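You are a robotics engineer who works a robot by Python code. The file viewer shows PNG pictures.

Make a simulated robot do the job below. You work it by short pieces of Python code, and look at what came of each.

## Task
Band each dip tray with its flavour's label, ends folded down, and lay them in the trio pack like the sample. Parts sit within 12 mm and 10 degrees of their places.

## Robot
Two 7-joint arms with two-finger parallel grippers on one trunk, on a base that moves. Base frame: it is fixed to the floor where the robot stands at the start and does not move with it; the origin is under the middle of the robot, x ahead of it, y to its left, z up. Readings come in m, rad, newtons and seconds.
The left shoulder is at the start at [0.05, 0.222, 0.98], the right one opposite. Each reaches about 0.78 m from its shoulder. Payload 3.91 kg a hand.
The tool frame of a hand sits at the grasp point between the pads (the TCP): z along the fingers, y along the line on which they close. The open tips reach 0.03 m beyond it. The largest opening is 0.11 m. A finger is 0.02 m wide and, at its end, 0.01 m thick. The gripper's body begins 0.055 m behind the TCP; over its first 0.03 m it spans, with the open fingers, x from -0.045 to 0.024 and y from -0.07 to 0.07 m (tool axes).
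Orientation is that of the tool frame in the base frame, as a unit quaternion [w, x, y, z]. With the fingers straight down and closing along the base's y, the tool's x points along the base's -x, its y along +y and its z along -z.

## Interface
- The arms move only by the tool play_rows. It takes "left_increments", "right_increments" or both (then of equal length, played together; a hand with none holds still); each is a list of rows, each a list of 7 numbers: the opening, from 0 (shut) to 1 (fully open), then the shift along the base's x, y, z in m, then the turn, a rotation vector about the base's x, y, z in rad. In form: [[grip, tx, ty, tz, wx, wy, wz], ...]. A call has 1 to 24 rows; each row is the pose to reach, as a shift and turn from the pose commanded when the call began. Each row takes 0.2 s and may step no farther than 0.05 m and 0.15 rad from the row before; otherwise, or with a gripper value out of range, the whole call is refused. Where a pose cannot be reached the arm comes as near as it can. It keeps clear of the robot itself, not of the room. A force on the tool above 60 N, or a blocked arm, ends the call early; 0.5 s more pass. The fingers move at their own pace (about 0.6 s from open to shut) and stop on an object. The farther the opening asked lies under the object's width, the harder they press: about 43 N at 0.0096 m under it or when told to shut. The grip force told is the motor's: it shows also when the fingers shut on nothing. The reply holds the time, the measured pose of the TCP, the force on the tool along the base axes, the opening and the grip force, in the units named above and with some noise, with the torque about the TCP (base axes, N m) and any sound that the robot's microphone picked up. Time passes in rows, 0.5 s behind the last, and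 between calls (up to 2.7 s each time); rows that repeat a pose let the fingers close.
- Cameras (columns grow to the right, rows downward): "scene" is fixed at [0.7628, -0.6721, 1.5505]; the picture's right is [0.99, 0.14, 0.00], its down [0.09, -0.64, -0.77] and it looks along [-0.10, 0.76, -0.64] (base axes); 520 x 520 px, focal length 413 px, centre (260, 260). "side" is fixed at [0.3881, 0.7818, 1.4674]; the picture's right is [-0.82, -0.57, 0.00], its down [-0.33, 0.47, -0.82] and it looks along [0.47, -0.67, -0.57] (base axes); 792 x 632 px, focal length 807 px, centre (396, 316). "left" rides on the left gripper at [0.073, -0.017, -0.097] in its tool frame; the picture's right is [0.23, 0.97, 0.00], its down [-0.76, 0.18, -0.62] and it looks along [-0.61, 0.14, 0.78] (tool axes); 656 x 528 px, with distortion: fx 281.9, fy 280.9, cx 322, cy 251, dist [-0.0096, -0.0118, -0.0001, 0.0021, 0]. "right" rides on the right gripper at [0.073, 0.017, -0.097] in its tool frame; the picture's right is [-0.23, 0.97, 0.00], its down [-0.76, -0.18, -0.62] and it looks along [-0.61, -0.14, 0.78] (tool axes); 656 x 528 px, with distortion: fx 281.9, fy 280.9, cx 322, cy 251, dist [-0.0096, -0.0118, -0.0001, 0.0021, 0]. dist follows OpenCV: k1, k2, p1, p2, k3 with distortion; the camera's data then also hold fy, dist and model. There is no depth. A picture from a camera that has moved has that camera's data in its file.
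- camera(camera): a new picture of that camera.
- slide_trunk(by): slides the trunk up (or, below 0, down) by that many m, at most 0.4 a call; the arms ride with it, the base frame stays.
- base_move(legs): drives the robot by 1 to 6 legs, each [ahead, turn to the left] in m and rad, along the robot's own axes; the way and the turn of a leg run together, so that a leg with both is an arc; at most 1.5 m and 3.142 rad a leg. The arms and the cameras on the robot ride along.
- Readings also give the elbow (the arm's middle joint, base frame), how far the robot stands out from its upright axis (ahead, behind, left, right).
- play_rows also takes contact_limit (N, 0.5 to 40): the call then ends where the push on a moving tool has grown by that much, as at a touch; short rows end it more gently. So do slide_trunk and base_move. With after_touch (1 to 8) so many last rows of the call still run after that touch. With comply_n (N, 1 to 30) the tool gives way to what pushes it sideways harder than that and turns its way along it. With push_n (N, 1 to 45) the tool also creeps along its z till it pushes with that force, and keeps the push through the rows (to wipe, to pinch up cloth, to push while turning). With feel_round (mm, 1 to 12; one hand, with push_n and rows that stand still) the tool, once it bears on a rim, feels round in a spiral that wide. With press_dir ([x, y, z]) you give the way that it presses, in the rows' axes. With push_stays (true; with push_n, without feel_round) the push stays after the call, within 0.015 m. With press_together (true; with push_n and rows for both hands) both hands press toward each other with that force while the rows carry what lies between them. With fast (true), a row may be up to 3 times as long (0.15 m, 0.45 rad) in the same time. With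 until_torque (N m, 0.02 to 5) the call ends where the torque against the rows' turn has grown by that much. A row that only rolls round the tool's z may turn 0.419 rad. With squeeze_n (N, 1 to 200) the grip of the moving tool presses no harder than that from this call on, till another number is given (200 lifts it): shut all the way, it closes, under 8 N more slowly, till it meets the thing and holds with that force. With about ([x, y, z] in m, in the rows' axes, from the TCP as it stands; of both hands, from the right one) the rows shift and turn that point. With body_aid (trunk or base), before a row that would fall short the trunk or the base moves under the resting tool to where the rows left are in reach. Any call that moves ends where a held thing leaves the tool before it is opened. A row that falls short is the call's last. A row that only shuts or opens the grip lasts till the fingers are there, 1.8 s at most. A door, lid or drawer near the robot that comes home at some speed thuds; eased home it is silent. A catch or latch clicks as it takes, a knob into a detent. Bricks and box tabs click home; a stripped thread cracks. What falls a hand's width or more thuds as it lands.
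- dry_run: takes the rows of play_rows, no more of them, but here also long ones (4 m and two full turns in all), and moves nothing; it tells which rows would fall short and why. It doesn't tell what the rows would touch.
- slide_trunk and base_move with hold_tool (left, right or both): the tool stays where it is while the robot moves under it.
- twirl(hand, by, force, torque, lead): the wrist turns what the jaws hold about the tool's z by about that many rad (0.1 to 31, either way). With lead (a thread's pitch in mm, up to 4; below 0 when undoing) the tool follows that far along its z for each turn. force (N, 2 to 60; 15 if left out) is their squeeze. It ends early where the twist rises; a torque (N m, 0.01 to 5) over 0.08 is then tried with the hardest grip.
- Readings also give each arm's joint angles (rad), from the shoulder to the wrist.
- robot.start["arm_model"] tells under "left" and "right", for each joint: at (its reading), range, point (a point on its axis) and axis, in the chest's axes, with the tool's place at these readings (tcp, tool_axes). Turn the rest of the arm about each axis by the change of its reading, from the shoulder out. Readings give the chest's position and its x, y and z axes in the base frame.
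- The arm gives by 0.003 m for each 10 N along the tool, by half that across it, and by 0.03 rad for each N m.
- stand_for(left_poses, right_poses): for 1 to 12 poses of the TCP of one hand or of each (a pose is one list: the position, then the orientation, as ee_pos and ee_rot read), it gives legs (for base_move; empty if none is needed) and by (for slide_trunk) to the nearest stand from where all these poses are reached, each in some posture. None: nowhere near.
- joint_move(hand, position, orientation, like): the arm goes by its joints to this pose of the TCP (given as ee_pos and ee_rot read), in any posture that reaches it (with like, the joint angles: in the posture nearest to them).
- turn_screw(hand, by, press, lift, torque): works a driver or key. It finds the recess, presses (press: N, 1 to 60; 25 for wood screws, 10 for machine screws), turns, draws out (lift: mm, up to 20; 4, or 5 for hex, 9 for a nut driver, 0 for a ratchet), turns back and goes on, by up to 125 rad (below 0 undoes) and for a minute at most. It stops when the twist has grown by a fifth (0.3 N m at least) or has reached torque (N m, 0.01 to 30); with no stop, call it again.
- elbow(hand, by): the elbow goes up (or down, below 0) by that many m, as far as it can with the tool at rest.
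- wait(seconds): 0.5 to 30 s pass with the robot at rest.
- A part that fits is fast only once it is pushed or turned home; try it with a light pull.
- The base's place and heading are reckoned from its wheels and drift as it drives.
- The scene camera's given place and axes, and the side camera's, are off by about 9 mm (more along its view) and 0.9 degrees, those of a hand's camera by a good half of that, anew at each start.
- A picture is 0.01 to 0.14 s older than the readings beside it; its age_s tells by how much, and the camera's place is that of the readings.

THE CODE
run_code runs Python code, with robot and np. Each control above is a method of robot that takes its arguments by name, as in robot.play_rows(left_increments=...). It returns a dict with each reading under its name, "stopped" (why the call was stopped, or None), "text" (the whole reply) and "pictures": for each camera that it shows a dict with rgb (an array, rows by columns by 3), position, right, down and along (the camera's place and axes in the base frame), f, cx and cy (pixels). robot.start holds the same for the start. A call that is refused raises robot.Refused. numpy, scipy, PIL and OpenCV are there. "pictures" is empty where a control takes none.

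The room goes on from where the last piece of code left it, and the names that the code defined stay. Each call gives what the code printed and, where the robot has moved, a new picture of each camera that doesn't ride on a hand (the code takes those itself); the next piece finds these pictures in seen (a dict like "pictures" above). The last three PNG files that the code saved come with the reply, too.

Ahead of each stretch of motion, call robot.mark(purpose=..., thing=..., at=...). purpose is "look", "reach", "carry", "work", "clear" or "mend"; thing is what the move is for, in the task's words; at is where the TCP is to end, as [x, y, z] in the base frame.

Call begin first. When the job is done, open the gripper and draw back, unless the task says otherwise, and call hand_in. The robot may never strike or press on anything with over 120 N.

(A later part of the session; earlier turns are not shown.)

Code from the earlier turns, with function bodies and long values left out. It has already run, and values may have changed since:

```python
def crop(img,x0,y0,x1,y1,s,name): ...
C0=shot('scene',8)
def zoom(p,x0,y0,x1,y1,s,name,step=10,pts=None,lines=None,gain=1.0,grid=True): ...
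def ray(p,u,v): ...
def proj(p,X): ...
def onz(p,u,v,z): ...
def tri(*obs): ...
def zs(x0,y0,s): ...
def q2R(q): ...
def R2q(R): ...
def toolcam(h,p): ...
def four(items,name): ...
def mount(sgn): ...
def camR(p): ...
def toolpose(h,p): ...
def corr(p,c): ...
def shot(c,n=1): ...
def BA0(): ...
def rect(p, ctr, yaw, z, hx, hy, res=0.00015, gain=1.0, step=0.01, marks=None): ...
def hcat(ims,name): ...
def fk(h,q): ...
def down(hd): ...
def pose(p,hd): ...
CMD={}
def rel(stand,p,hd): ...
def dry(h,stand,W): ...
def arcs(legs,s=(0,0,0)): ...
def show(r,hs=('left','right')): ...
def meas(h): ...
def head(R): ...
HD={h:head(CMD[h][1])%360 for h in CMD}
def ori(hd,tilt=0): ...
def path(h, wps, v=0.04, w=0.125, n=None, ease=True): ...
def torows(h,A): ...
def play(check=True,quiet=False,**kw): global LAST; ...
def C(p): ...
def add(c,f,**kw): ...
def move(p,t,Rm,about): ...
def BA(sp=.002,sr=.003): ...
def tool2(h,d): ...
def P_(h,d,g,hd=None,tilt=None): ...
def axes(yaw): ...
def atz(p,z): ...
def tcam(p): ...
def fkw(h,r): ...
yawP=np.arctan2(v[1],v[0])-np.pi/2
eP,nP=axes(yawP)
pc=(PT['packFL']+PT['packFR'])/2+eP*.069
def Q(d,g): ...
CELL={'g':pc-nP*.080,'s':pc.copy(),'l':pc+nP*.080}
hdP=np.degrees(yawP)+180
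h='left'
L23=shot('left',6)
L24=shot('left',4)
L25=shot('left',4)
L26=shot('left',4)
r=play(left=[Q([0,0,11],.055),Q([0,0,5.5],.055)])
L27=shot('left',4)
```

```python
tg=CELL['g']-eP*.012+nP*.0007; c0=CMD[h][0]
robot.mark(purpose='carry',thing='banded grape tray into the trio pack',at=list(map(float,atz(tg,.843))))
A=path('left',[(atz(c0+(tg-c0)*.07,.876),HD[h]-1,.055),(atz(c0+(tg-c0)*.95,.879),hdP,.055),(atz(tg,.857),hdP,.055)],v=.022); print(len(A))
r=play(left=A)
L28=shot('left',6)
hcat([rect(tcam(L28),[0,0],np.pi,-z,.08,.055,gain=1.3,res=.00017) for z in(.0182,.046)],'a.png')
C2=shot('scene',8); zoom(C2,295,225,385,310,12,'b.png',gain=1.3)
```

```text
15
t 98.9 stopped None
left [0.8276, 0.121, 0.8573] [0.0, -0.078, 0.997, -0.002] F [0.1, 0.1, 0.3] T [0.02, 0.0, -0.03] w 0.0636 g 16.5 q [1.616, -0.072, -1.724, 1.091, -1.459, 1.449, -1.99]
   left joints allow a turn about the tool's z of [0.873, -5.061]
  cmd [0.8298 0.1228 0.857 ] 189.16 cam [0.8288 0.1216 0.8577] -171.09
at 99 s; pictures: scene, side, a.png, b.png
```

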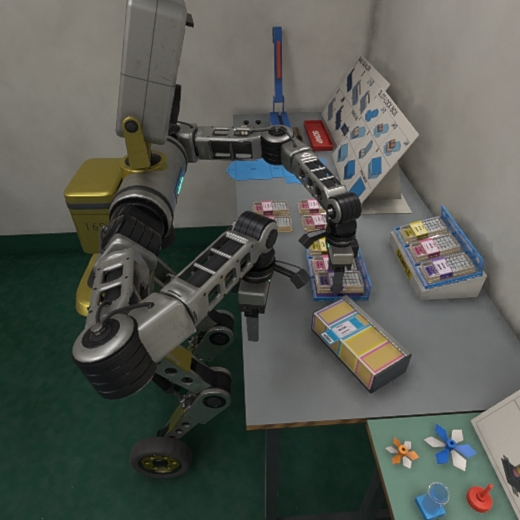

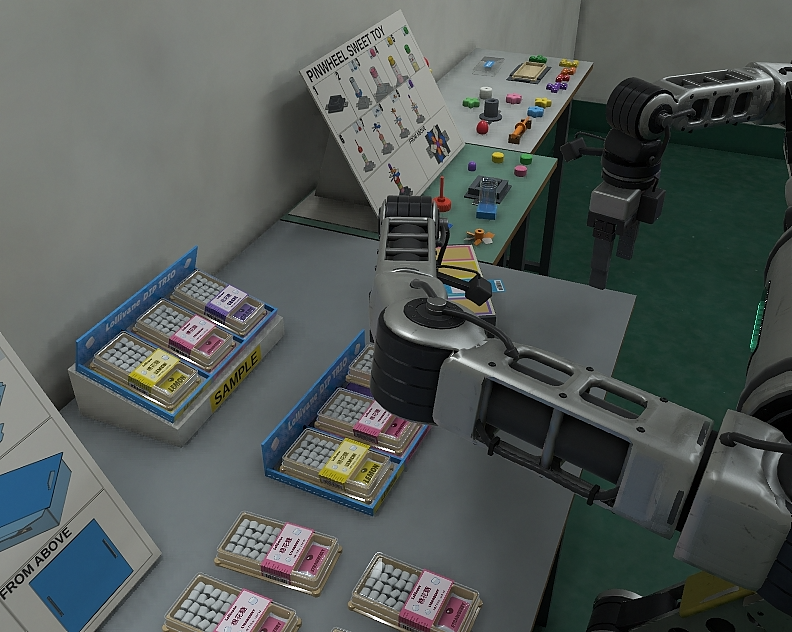

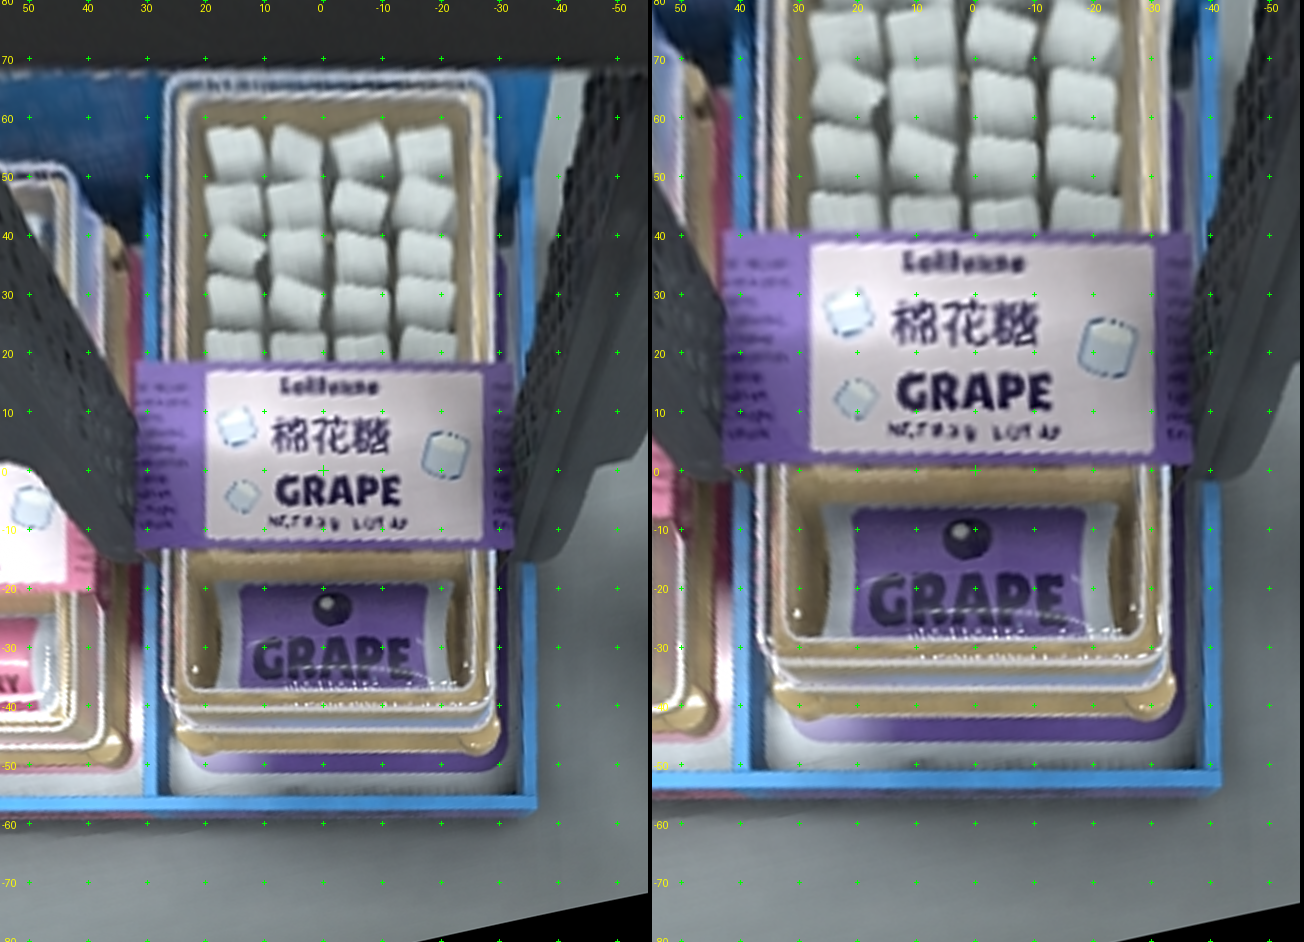

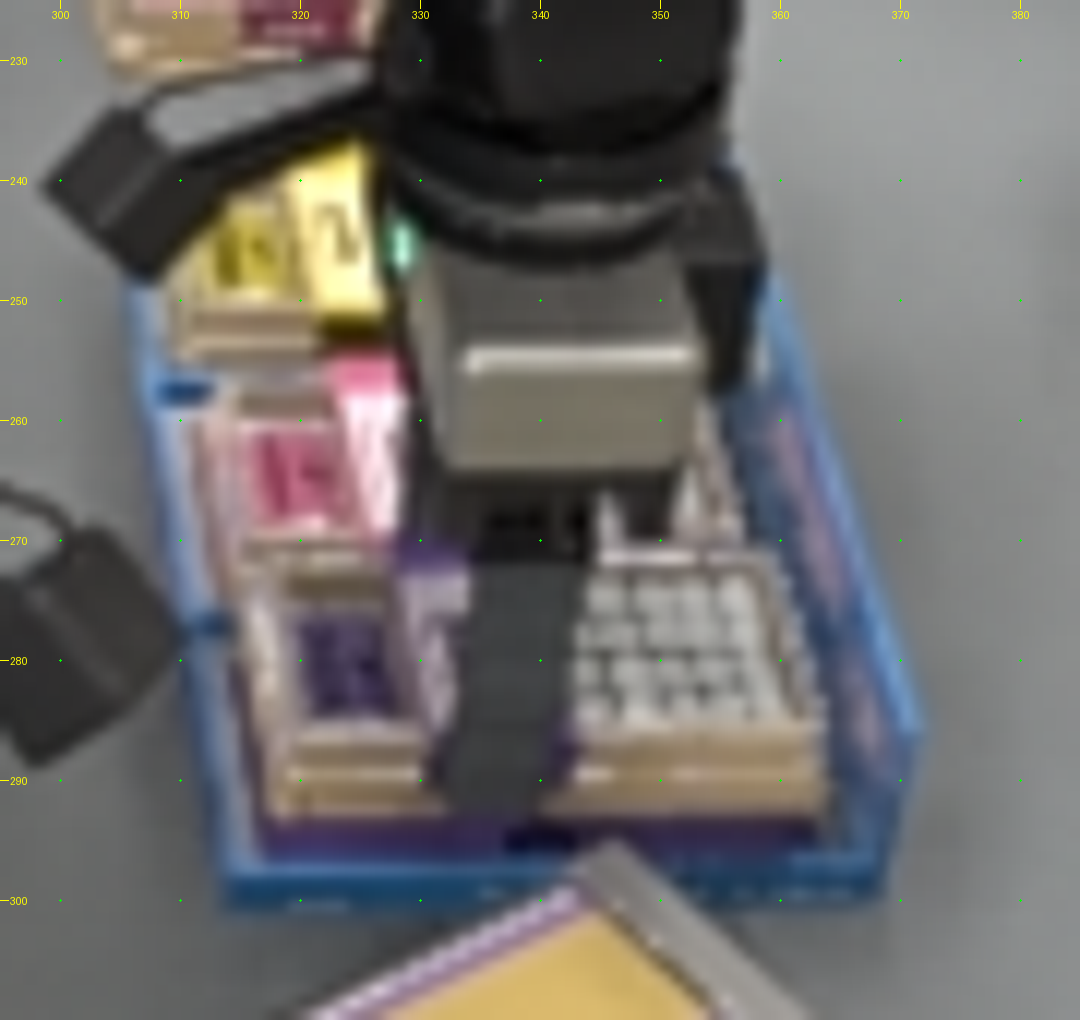

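```python
h='left'
r=play(left=[P_(h,[.3,-.3,z],.055) for z in(4,8.5,11.5,13,14.2,15.2,16.2)],contact_limit=2.5)
L29=shot('left',4)
assert r['stopped'] or r['left_force'][2]>1.2
robot.mark(purpose='clear',thing='banded grape tray and the trio pack',at=[.735,.32,1.0])
r=play(left=[P_(h,[0,0,0],.069),P_(h,[0,0,-.5],.069),P_(h,[0,0,-8],.069),P_(h,[0,0,-26],.069)])
L30=shot('left',4)
A=path('left',[([.82,.14,.905],189,.075),([.735,.32,1.0],180,.11)],v=.04); print(len(A))
r=play(left=A)
hcat([rect(tcam(L29),[0,0],np.pi,-.0182,.08,.055,gain=1.3,res=.00017),rect(tcam(L30),[0,0],np.pi,-.0442,.08,.055,gain=1.3,res=.00017)],'a.png')
L31=shot('left',8); zoom(L31,0,0,400,300,3.3,'b.png',gain=1.2,grid=False)
C3=shot('scene',8); zoom(C3,290,195,500,325,6,'c.png',gain=1.2,grid=False)
```

```text
t 100.6 stopped None
left [0.8265, 0.1232, 0.8431] [0.001, -0.078, 0.997, -0.002] F [-0.5, -0.1, 0.1] T [-0.02, 0.01, 0.0] w 0.0636 g 16.3 q [1.59, -0.07, -1.74, 1.091, -1.477, 1.426, -1.988]
   left joints allow a turn about the tool's z of [0.873, -5.061]
  cmd [0.8296 0.1225 0.8408] 189.16 cam [0.8287 0.1227 0.843 ] -171.02
Traceback (most recent call last):
  File "code54", line 5, in <module>
    assert r['stopped'] or r['left_force'][2]>1.2
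           ^^^^^^^^^^^^^^^^^^^^^^^^^^^^^^^^^^^^^^
AssertionError
at 101 s; pictures: scene, side
```

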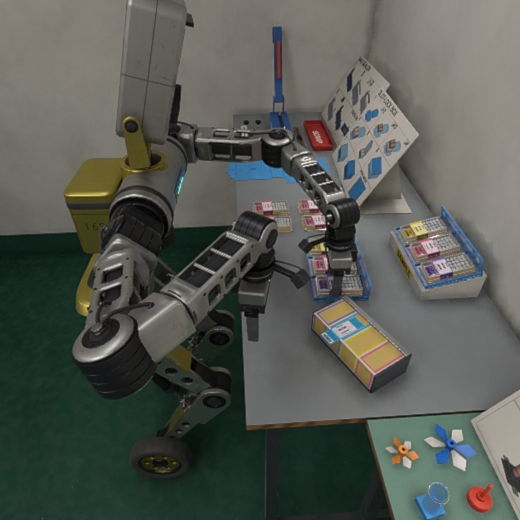

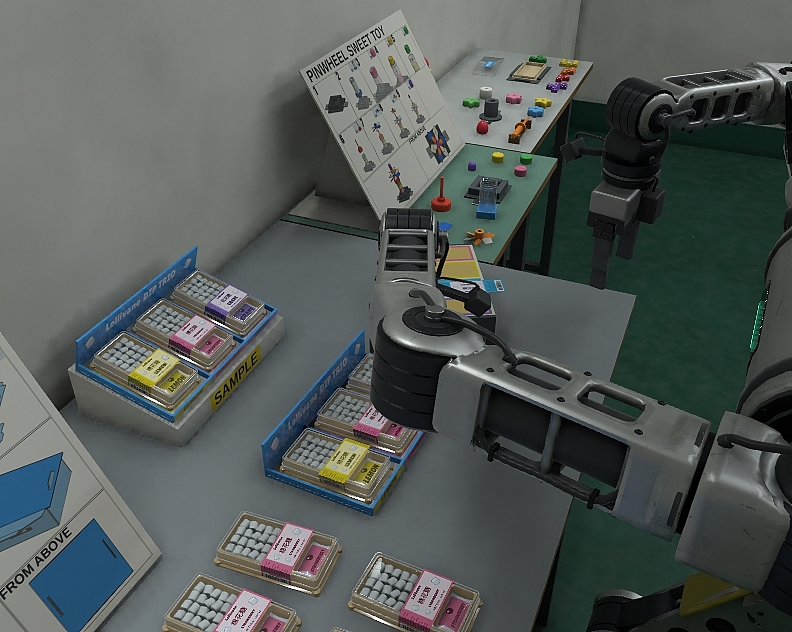

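```python
r=play(left=[P_(h,[0,-.6,z],.055) for z in(1,2,3,4)],contact_limit=2.5)
L29b=shot('left',4)
hcat([rect(tcam(p),[0,0],np.pi,-.0182,.08,.058,gain=1.3,res=.00017) for p in(L29,L29b)],'a.png')
```

```text
t 101.6 stopped stopped in row 2 (left hand): the force on the tool changed by as much as was asked; the commanded pose now lies on the row's line, as far along as the tool got
left [0.8279, 0.1215, 0.8426] [0.001, -0.078, 0.997, -0.002] F [0.1, 0.6, 0.4] T [0.01, 0.01, 0.0] w 0.0636 g 16.5 q [1.59, -0.073, -1.738, 1.087, -1.477, 1.426, -1.99]
   left joints allow a turn about the tool's z of [0.873, -5.061]
   stopped in row 2 (left hand) the force on the tool changed by as much as was asked; the commanded pose now lies on the row's line, as far along as the tool got
  cmd [0.8284 0.1217 0.843 ] 188.96 cam [0.8289 0.122  0.8434] -171.04
at 102 s; pictures: scene, side, a.png
```

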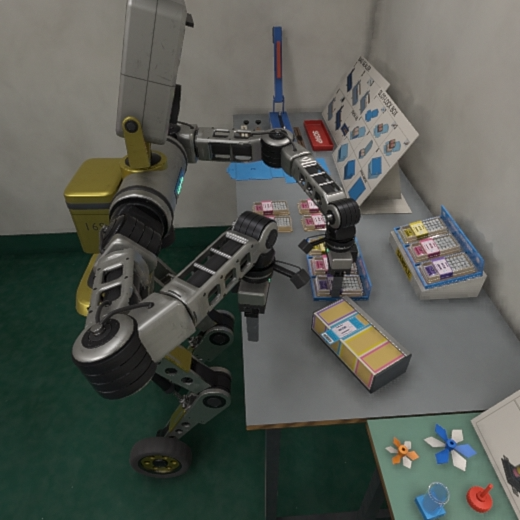

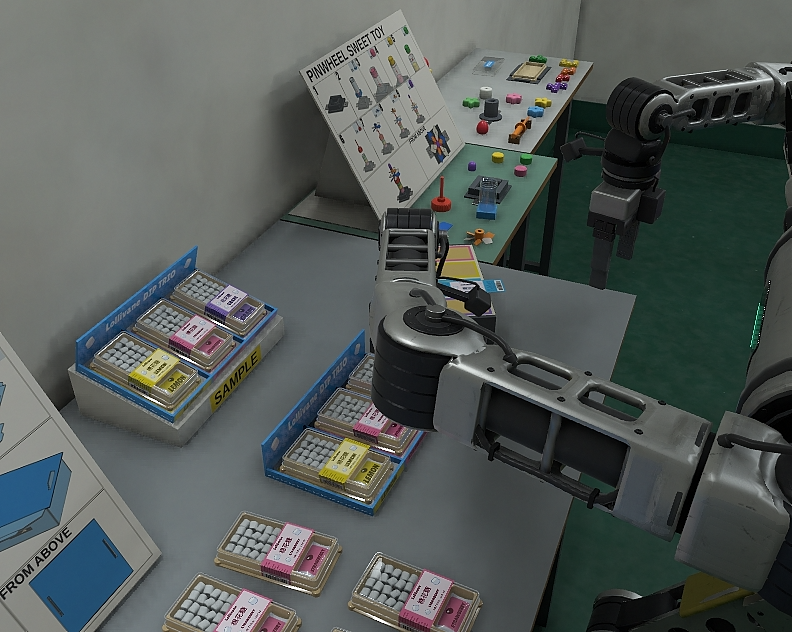

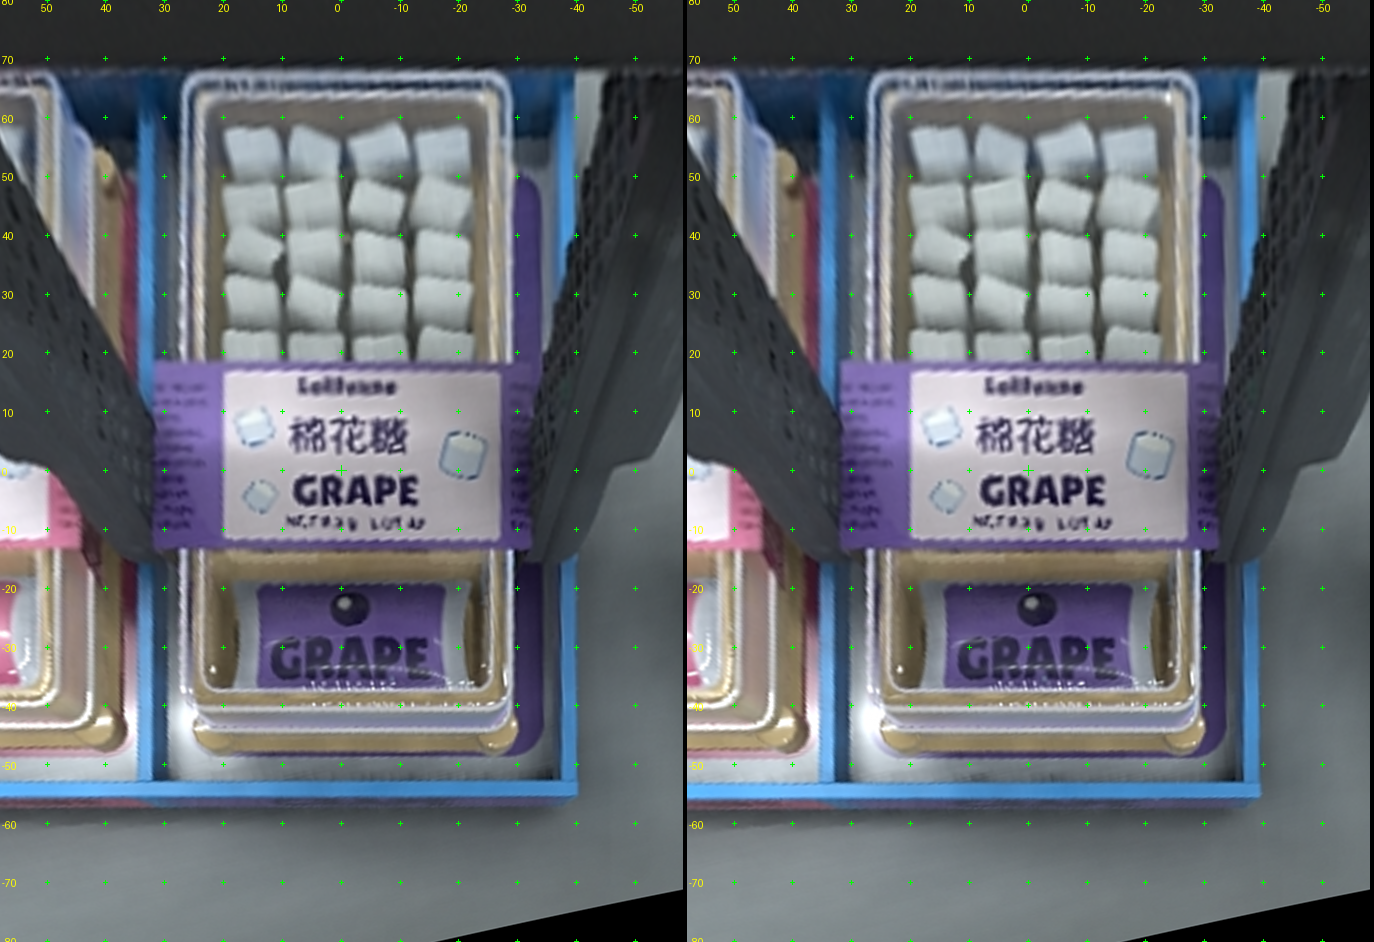

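```python
robot.mark(purpose='clear',thing='banded grape tray and the trio pack',at=[.735,.32,1.0])
r=play(left=[P_(h,[0,0,0],.067),P_(h,[0,0,-.3],.067),P_(h,[0,-.4,-6],.067),P_(h,[0,-.4,-15],.067),P_(h,[0,-.4,-28],.067)])
L30=shot('left',4)
assert r['left_grasp_force']<1.5
A=path('left',[([.82,.14,.905],189,.075),([.735,.32,1.0],185,.11)],v=.04); print(len(A))
r=play(left=A)
hcat([rect(tcam(L30),[0,0],np.pi,-.0462,.08,.07,gain=1.3,res=.0002)],'a.png')
L31=shot('left',8); zoom(L31,0,0,400,300,3.3,'b.png',gain=1.2,grid=False)
C3=shot('scene',8); zoom(C3,290,195,500,325,6,'c.png',gain=1.2,grid=False)
```

```text
t 102.9 stopped None
left [0.8273, 0.1223, 0.8721] [-0.003, -0.074, 0.997, -0.002] F [-0.3, -0.2, 0.1] T [-0.01, 0.0, 0.01] w 0.0678 g 0.0 q [1.637, -0.068, -1.703, 1.091, -1.442, 1.478, -2.0]
   left joints allow a turn about the tool's z of [0.873, -5.061]
  cmd [0.8284 0.1215 0.871 ] 188.96 cam [0.8277 0.1224 0.8733] -171.61
9
t 105.2 stopped None
left [0.7346, 0.3187, 1.0009] [-0.001, -0.043, 0.999, 0.001] F [-0.1, -0.5, 0.0] T [0.0, -0.01, -0.01] w 0.1088 g 0.0 q [1.887, 0.66, -1.567, 1.796, -1.285, 1.709, -2.054]
   left joints allow a turn about the tool's z of [0.873, -5.411]
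  cmd [0.735 0.32  1.   ] 185.0 cam [0.7349 0.32   1.0015] -175.03
at 105 s; pictures: scene, side, a.png, b.png, c.png
```

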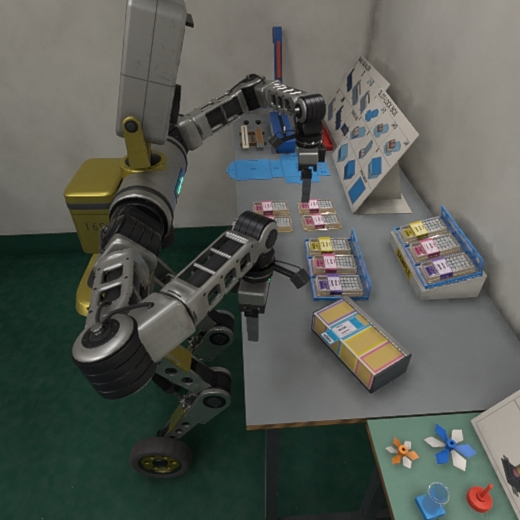

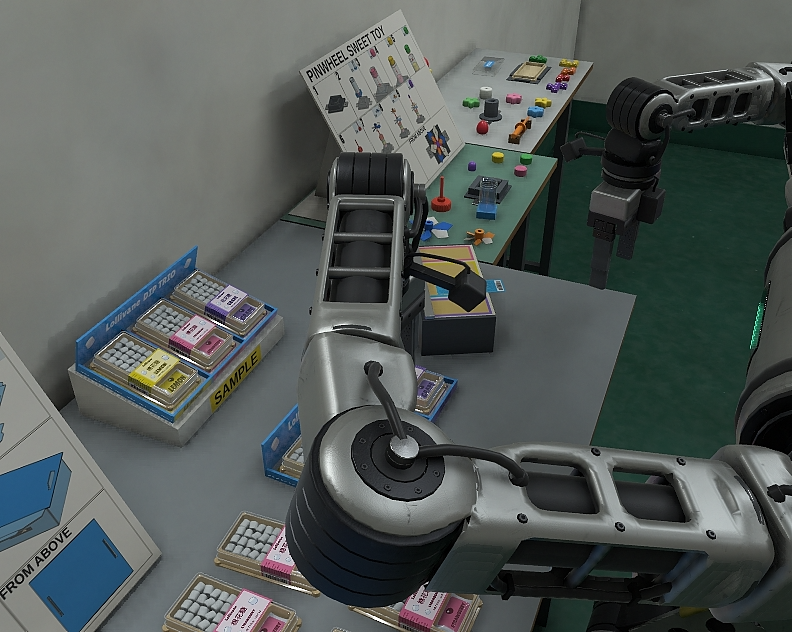

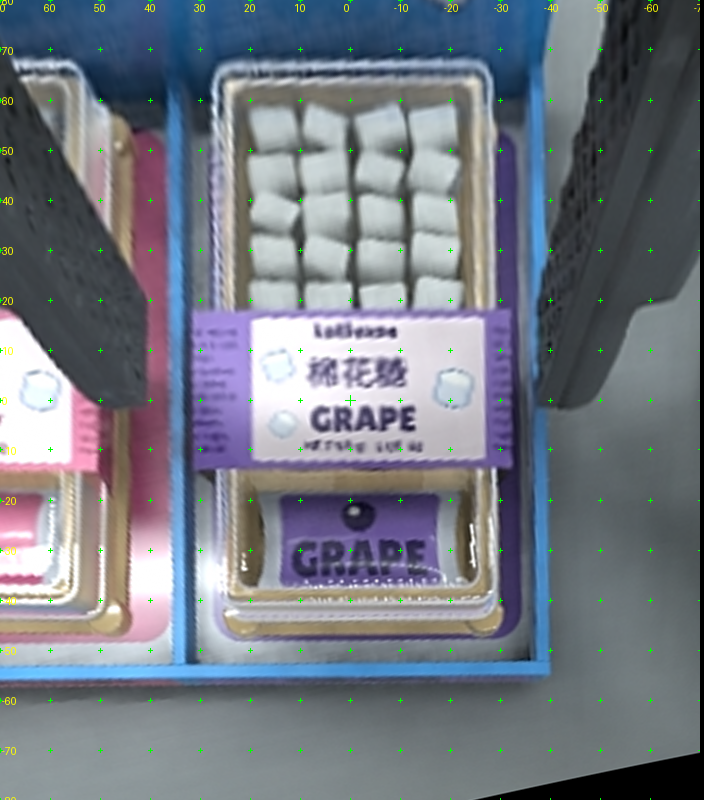

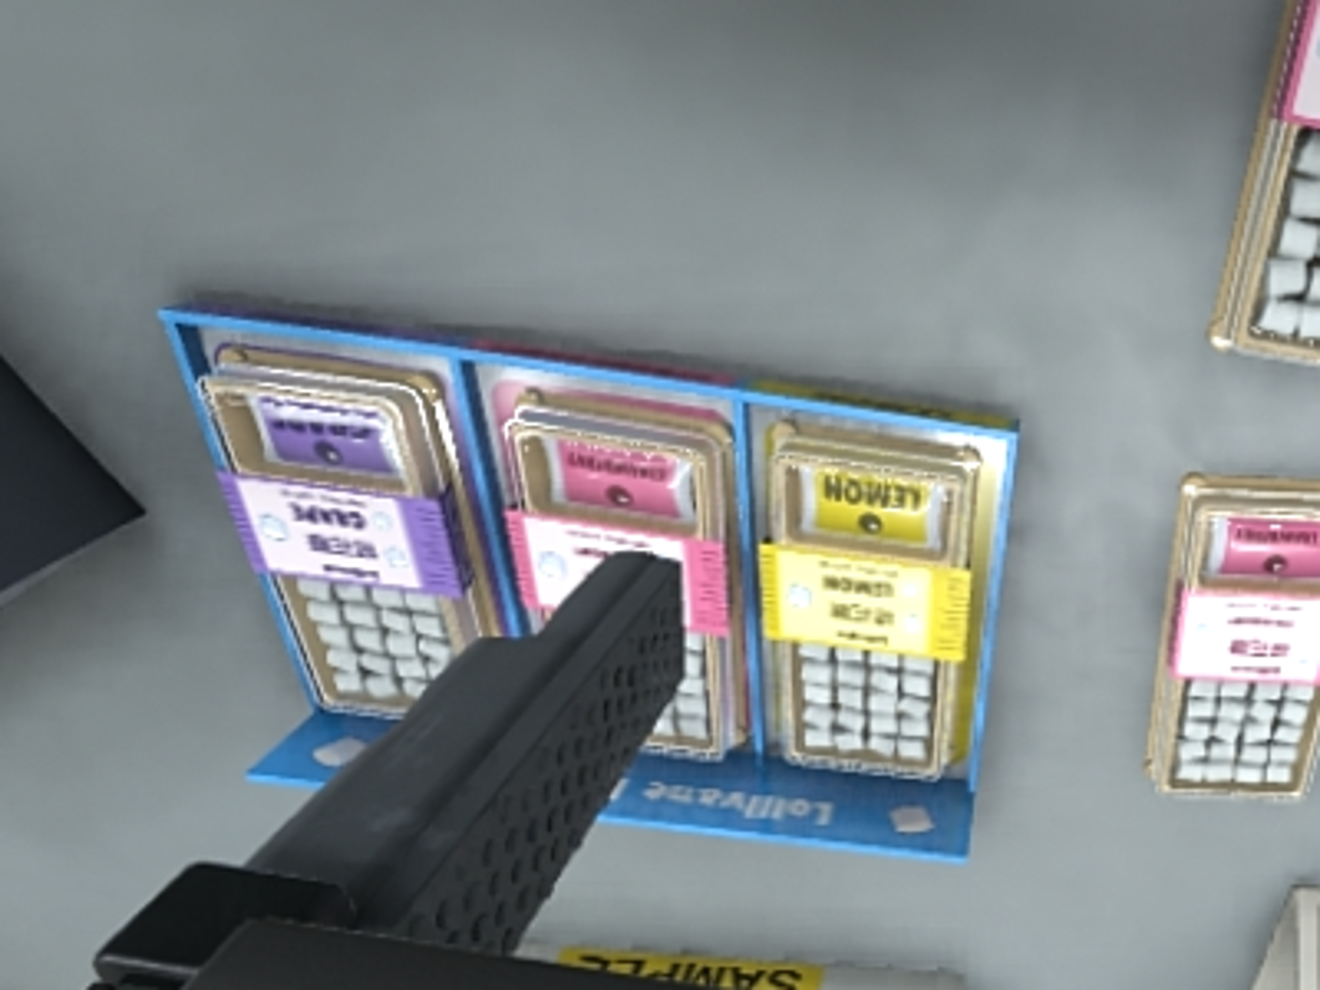

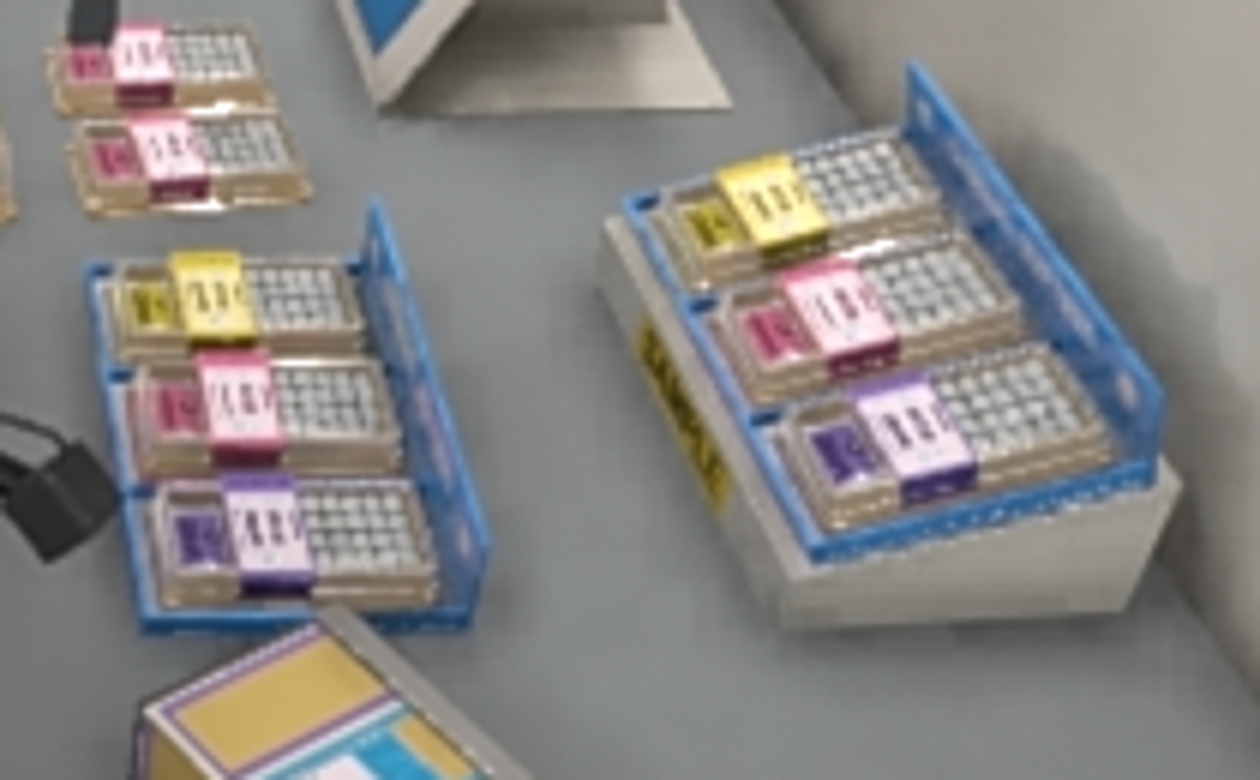

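```python
mk=[[(x,y+c) for x,y in((55,28),(55,-28),(-55,-28),(-55,28),(55,28))] for c in(-80,0,80)]
mk=[[(x/1000,y/1000) for x,y in L] for L in mk]
hcat([rect(C(L31),pc,yawP,.8248,.085,.13,gain=1.2,res=.0002,marks=mk)],'a.png')
four([((C0,220,100,520,520,2.2),dict(grid=False)),((C3,220,100,520,520,2.2),dict(grid=False))],'b.png')
```

```text
at 105 s; pictures: a.png, b.png
```

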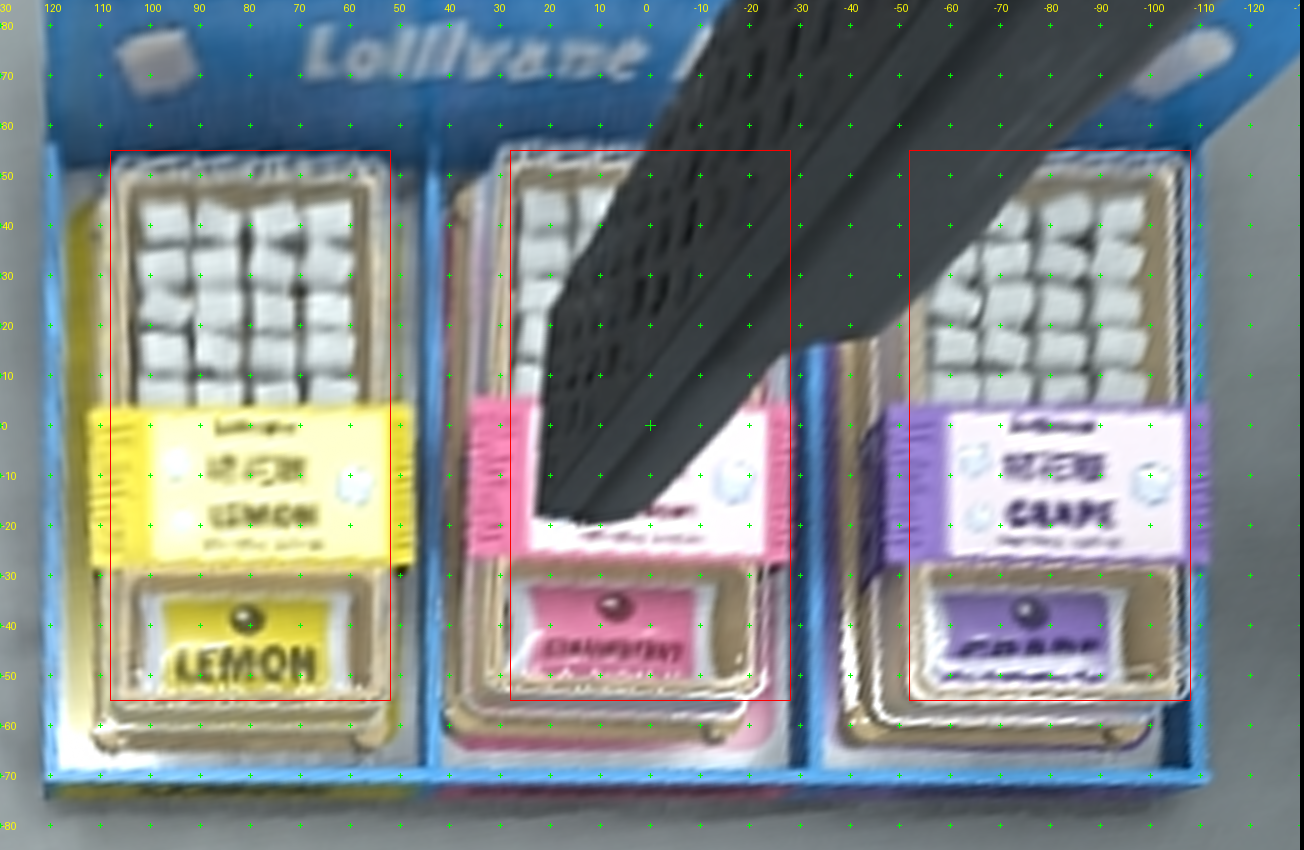

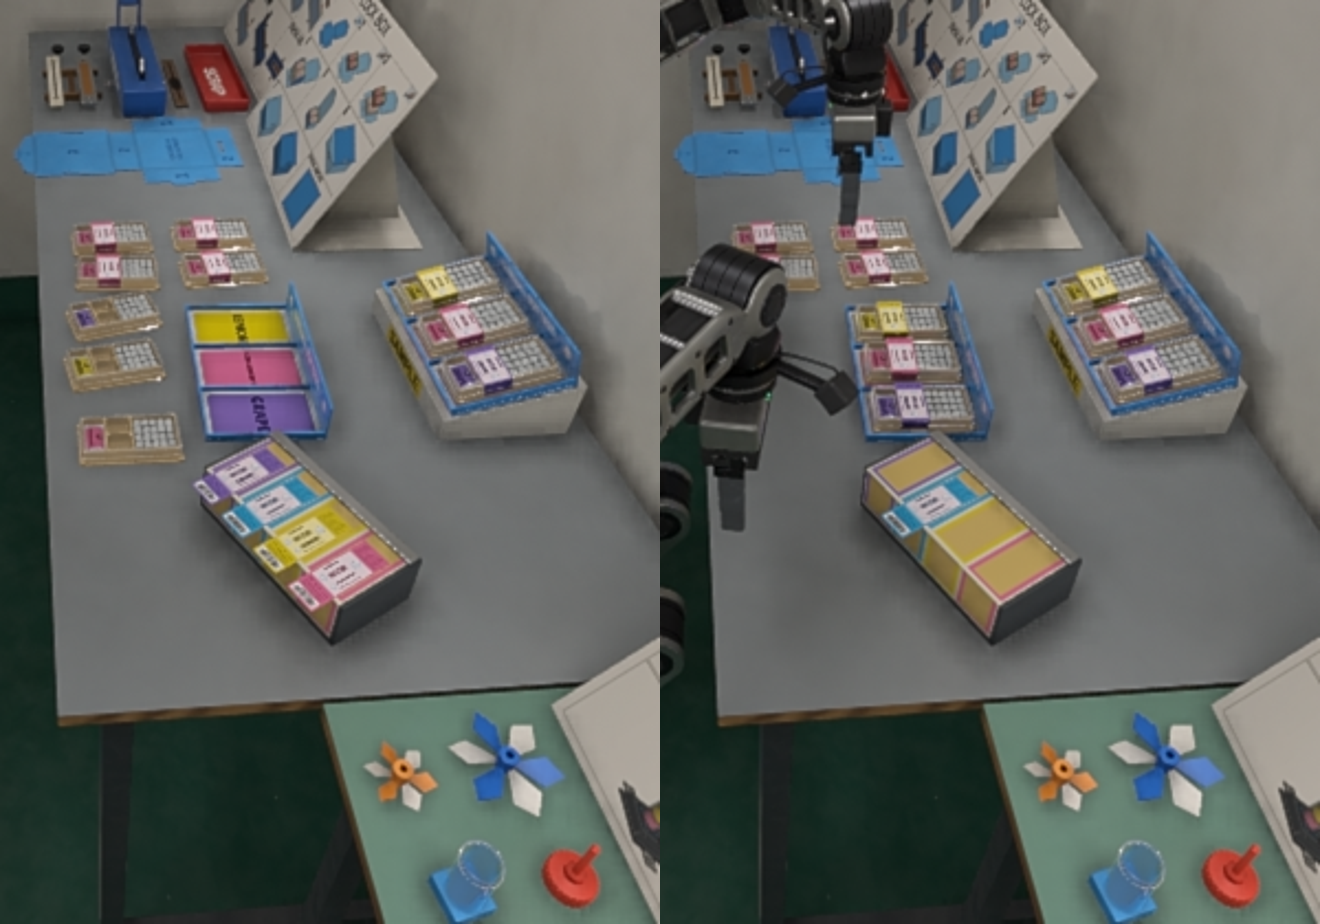

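```python
four([((p,370,110,490,290,3.7),dict(gain=1.1,grid=False)) for p in(L28,L29b,L30)],'a.png')
four([((L31,135,105,245,235,6),dict(gain=1.1,grid=False)),((C3,305,228,370,305,10),dict(gain=1.1,grid=False))],'b.png')
```

```text
at 105 s; pictures: a.png, b.png
```

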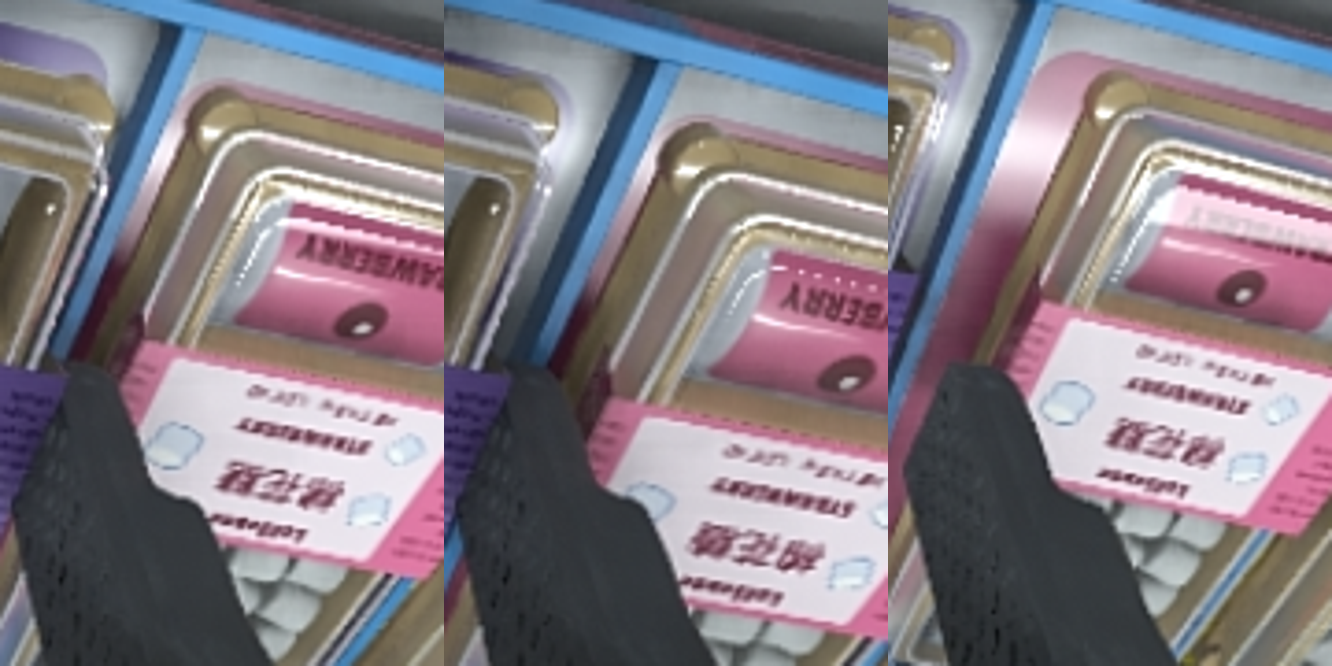

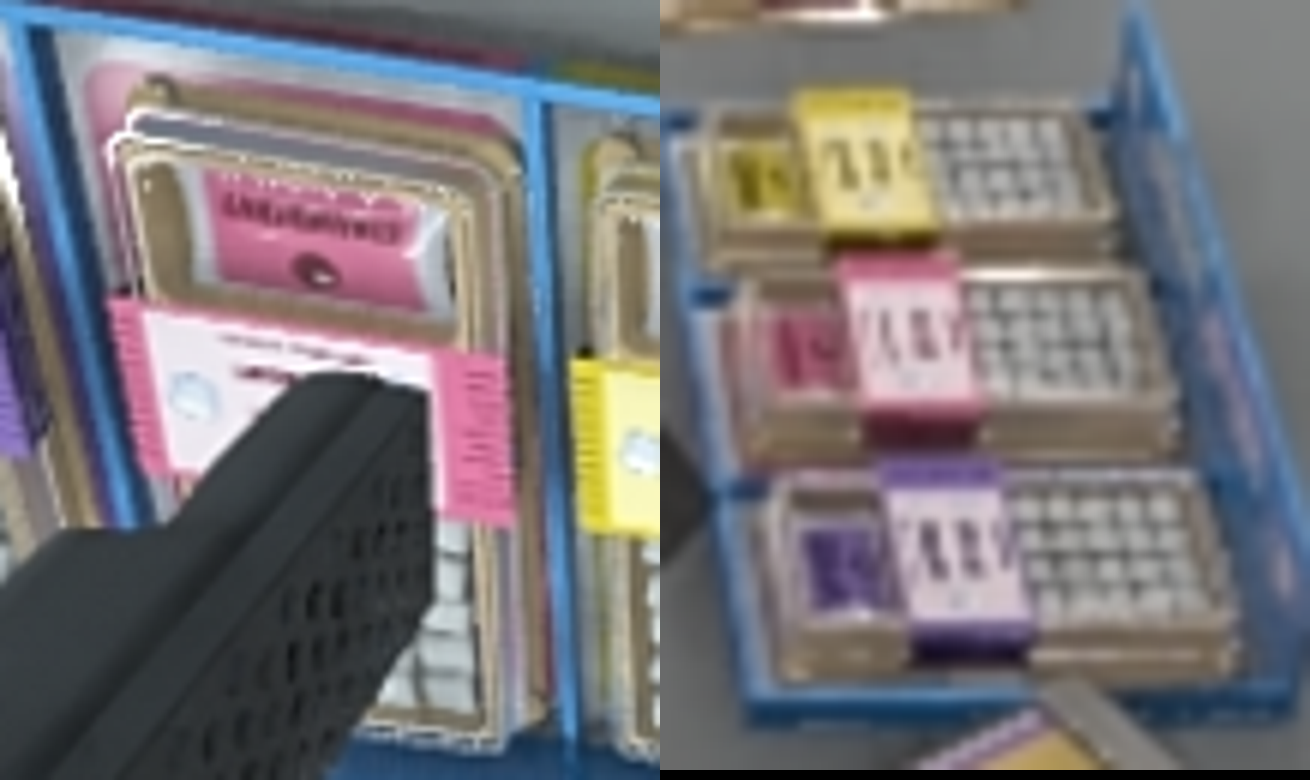

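Request:
hand_in()

```text
Handed in.
```

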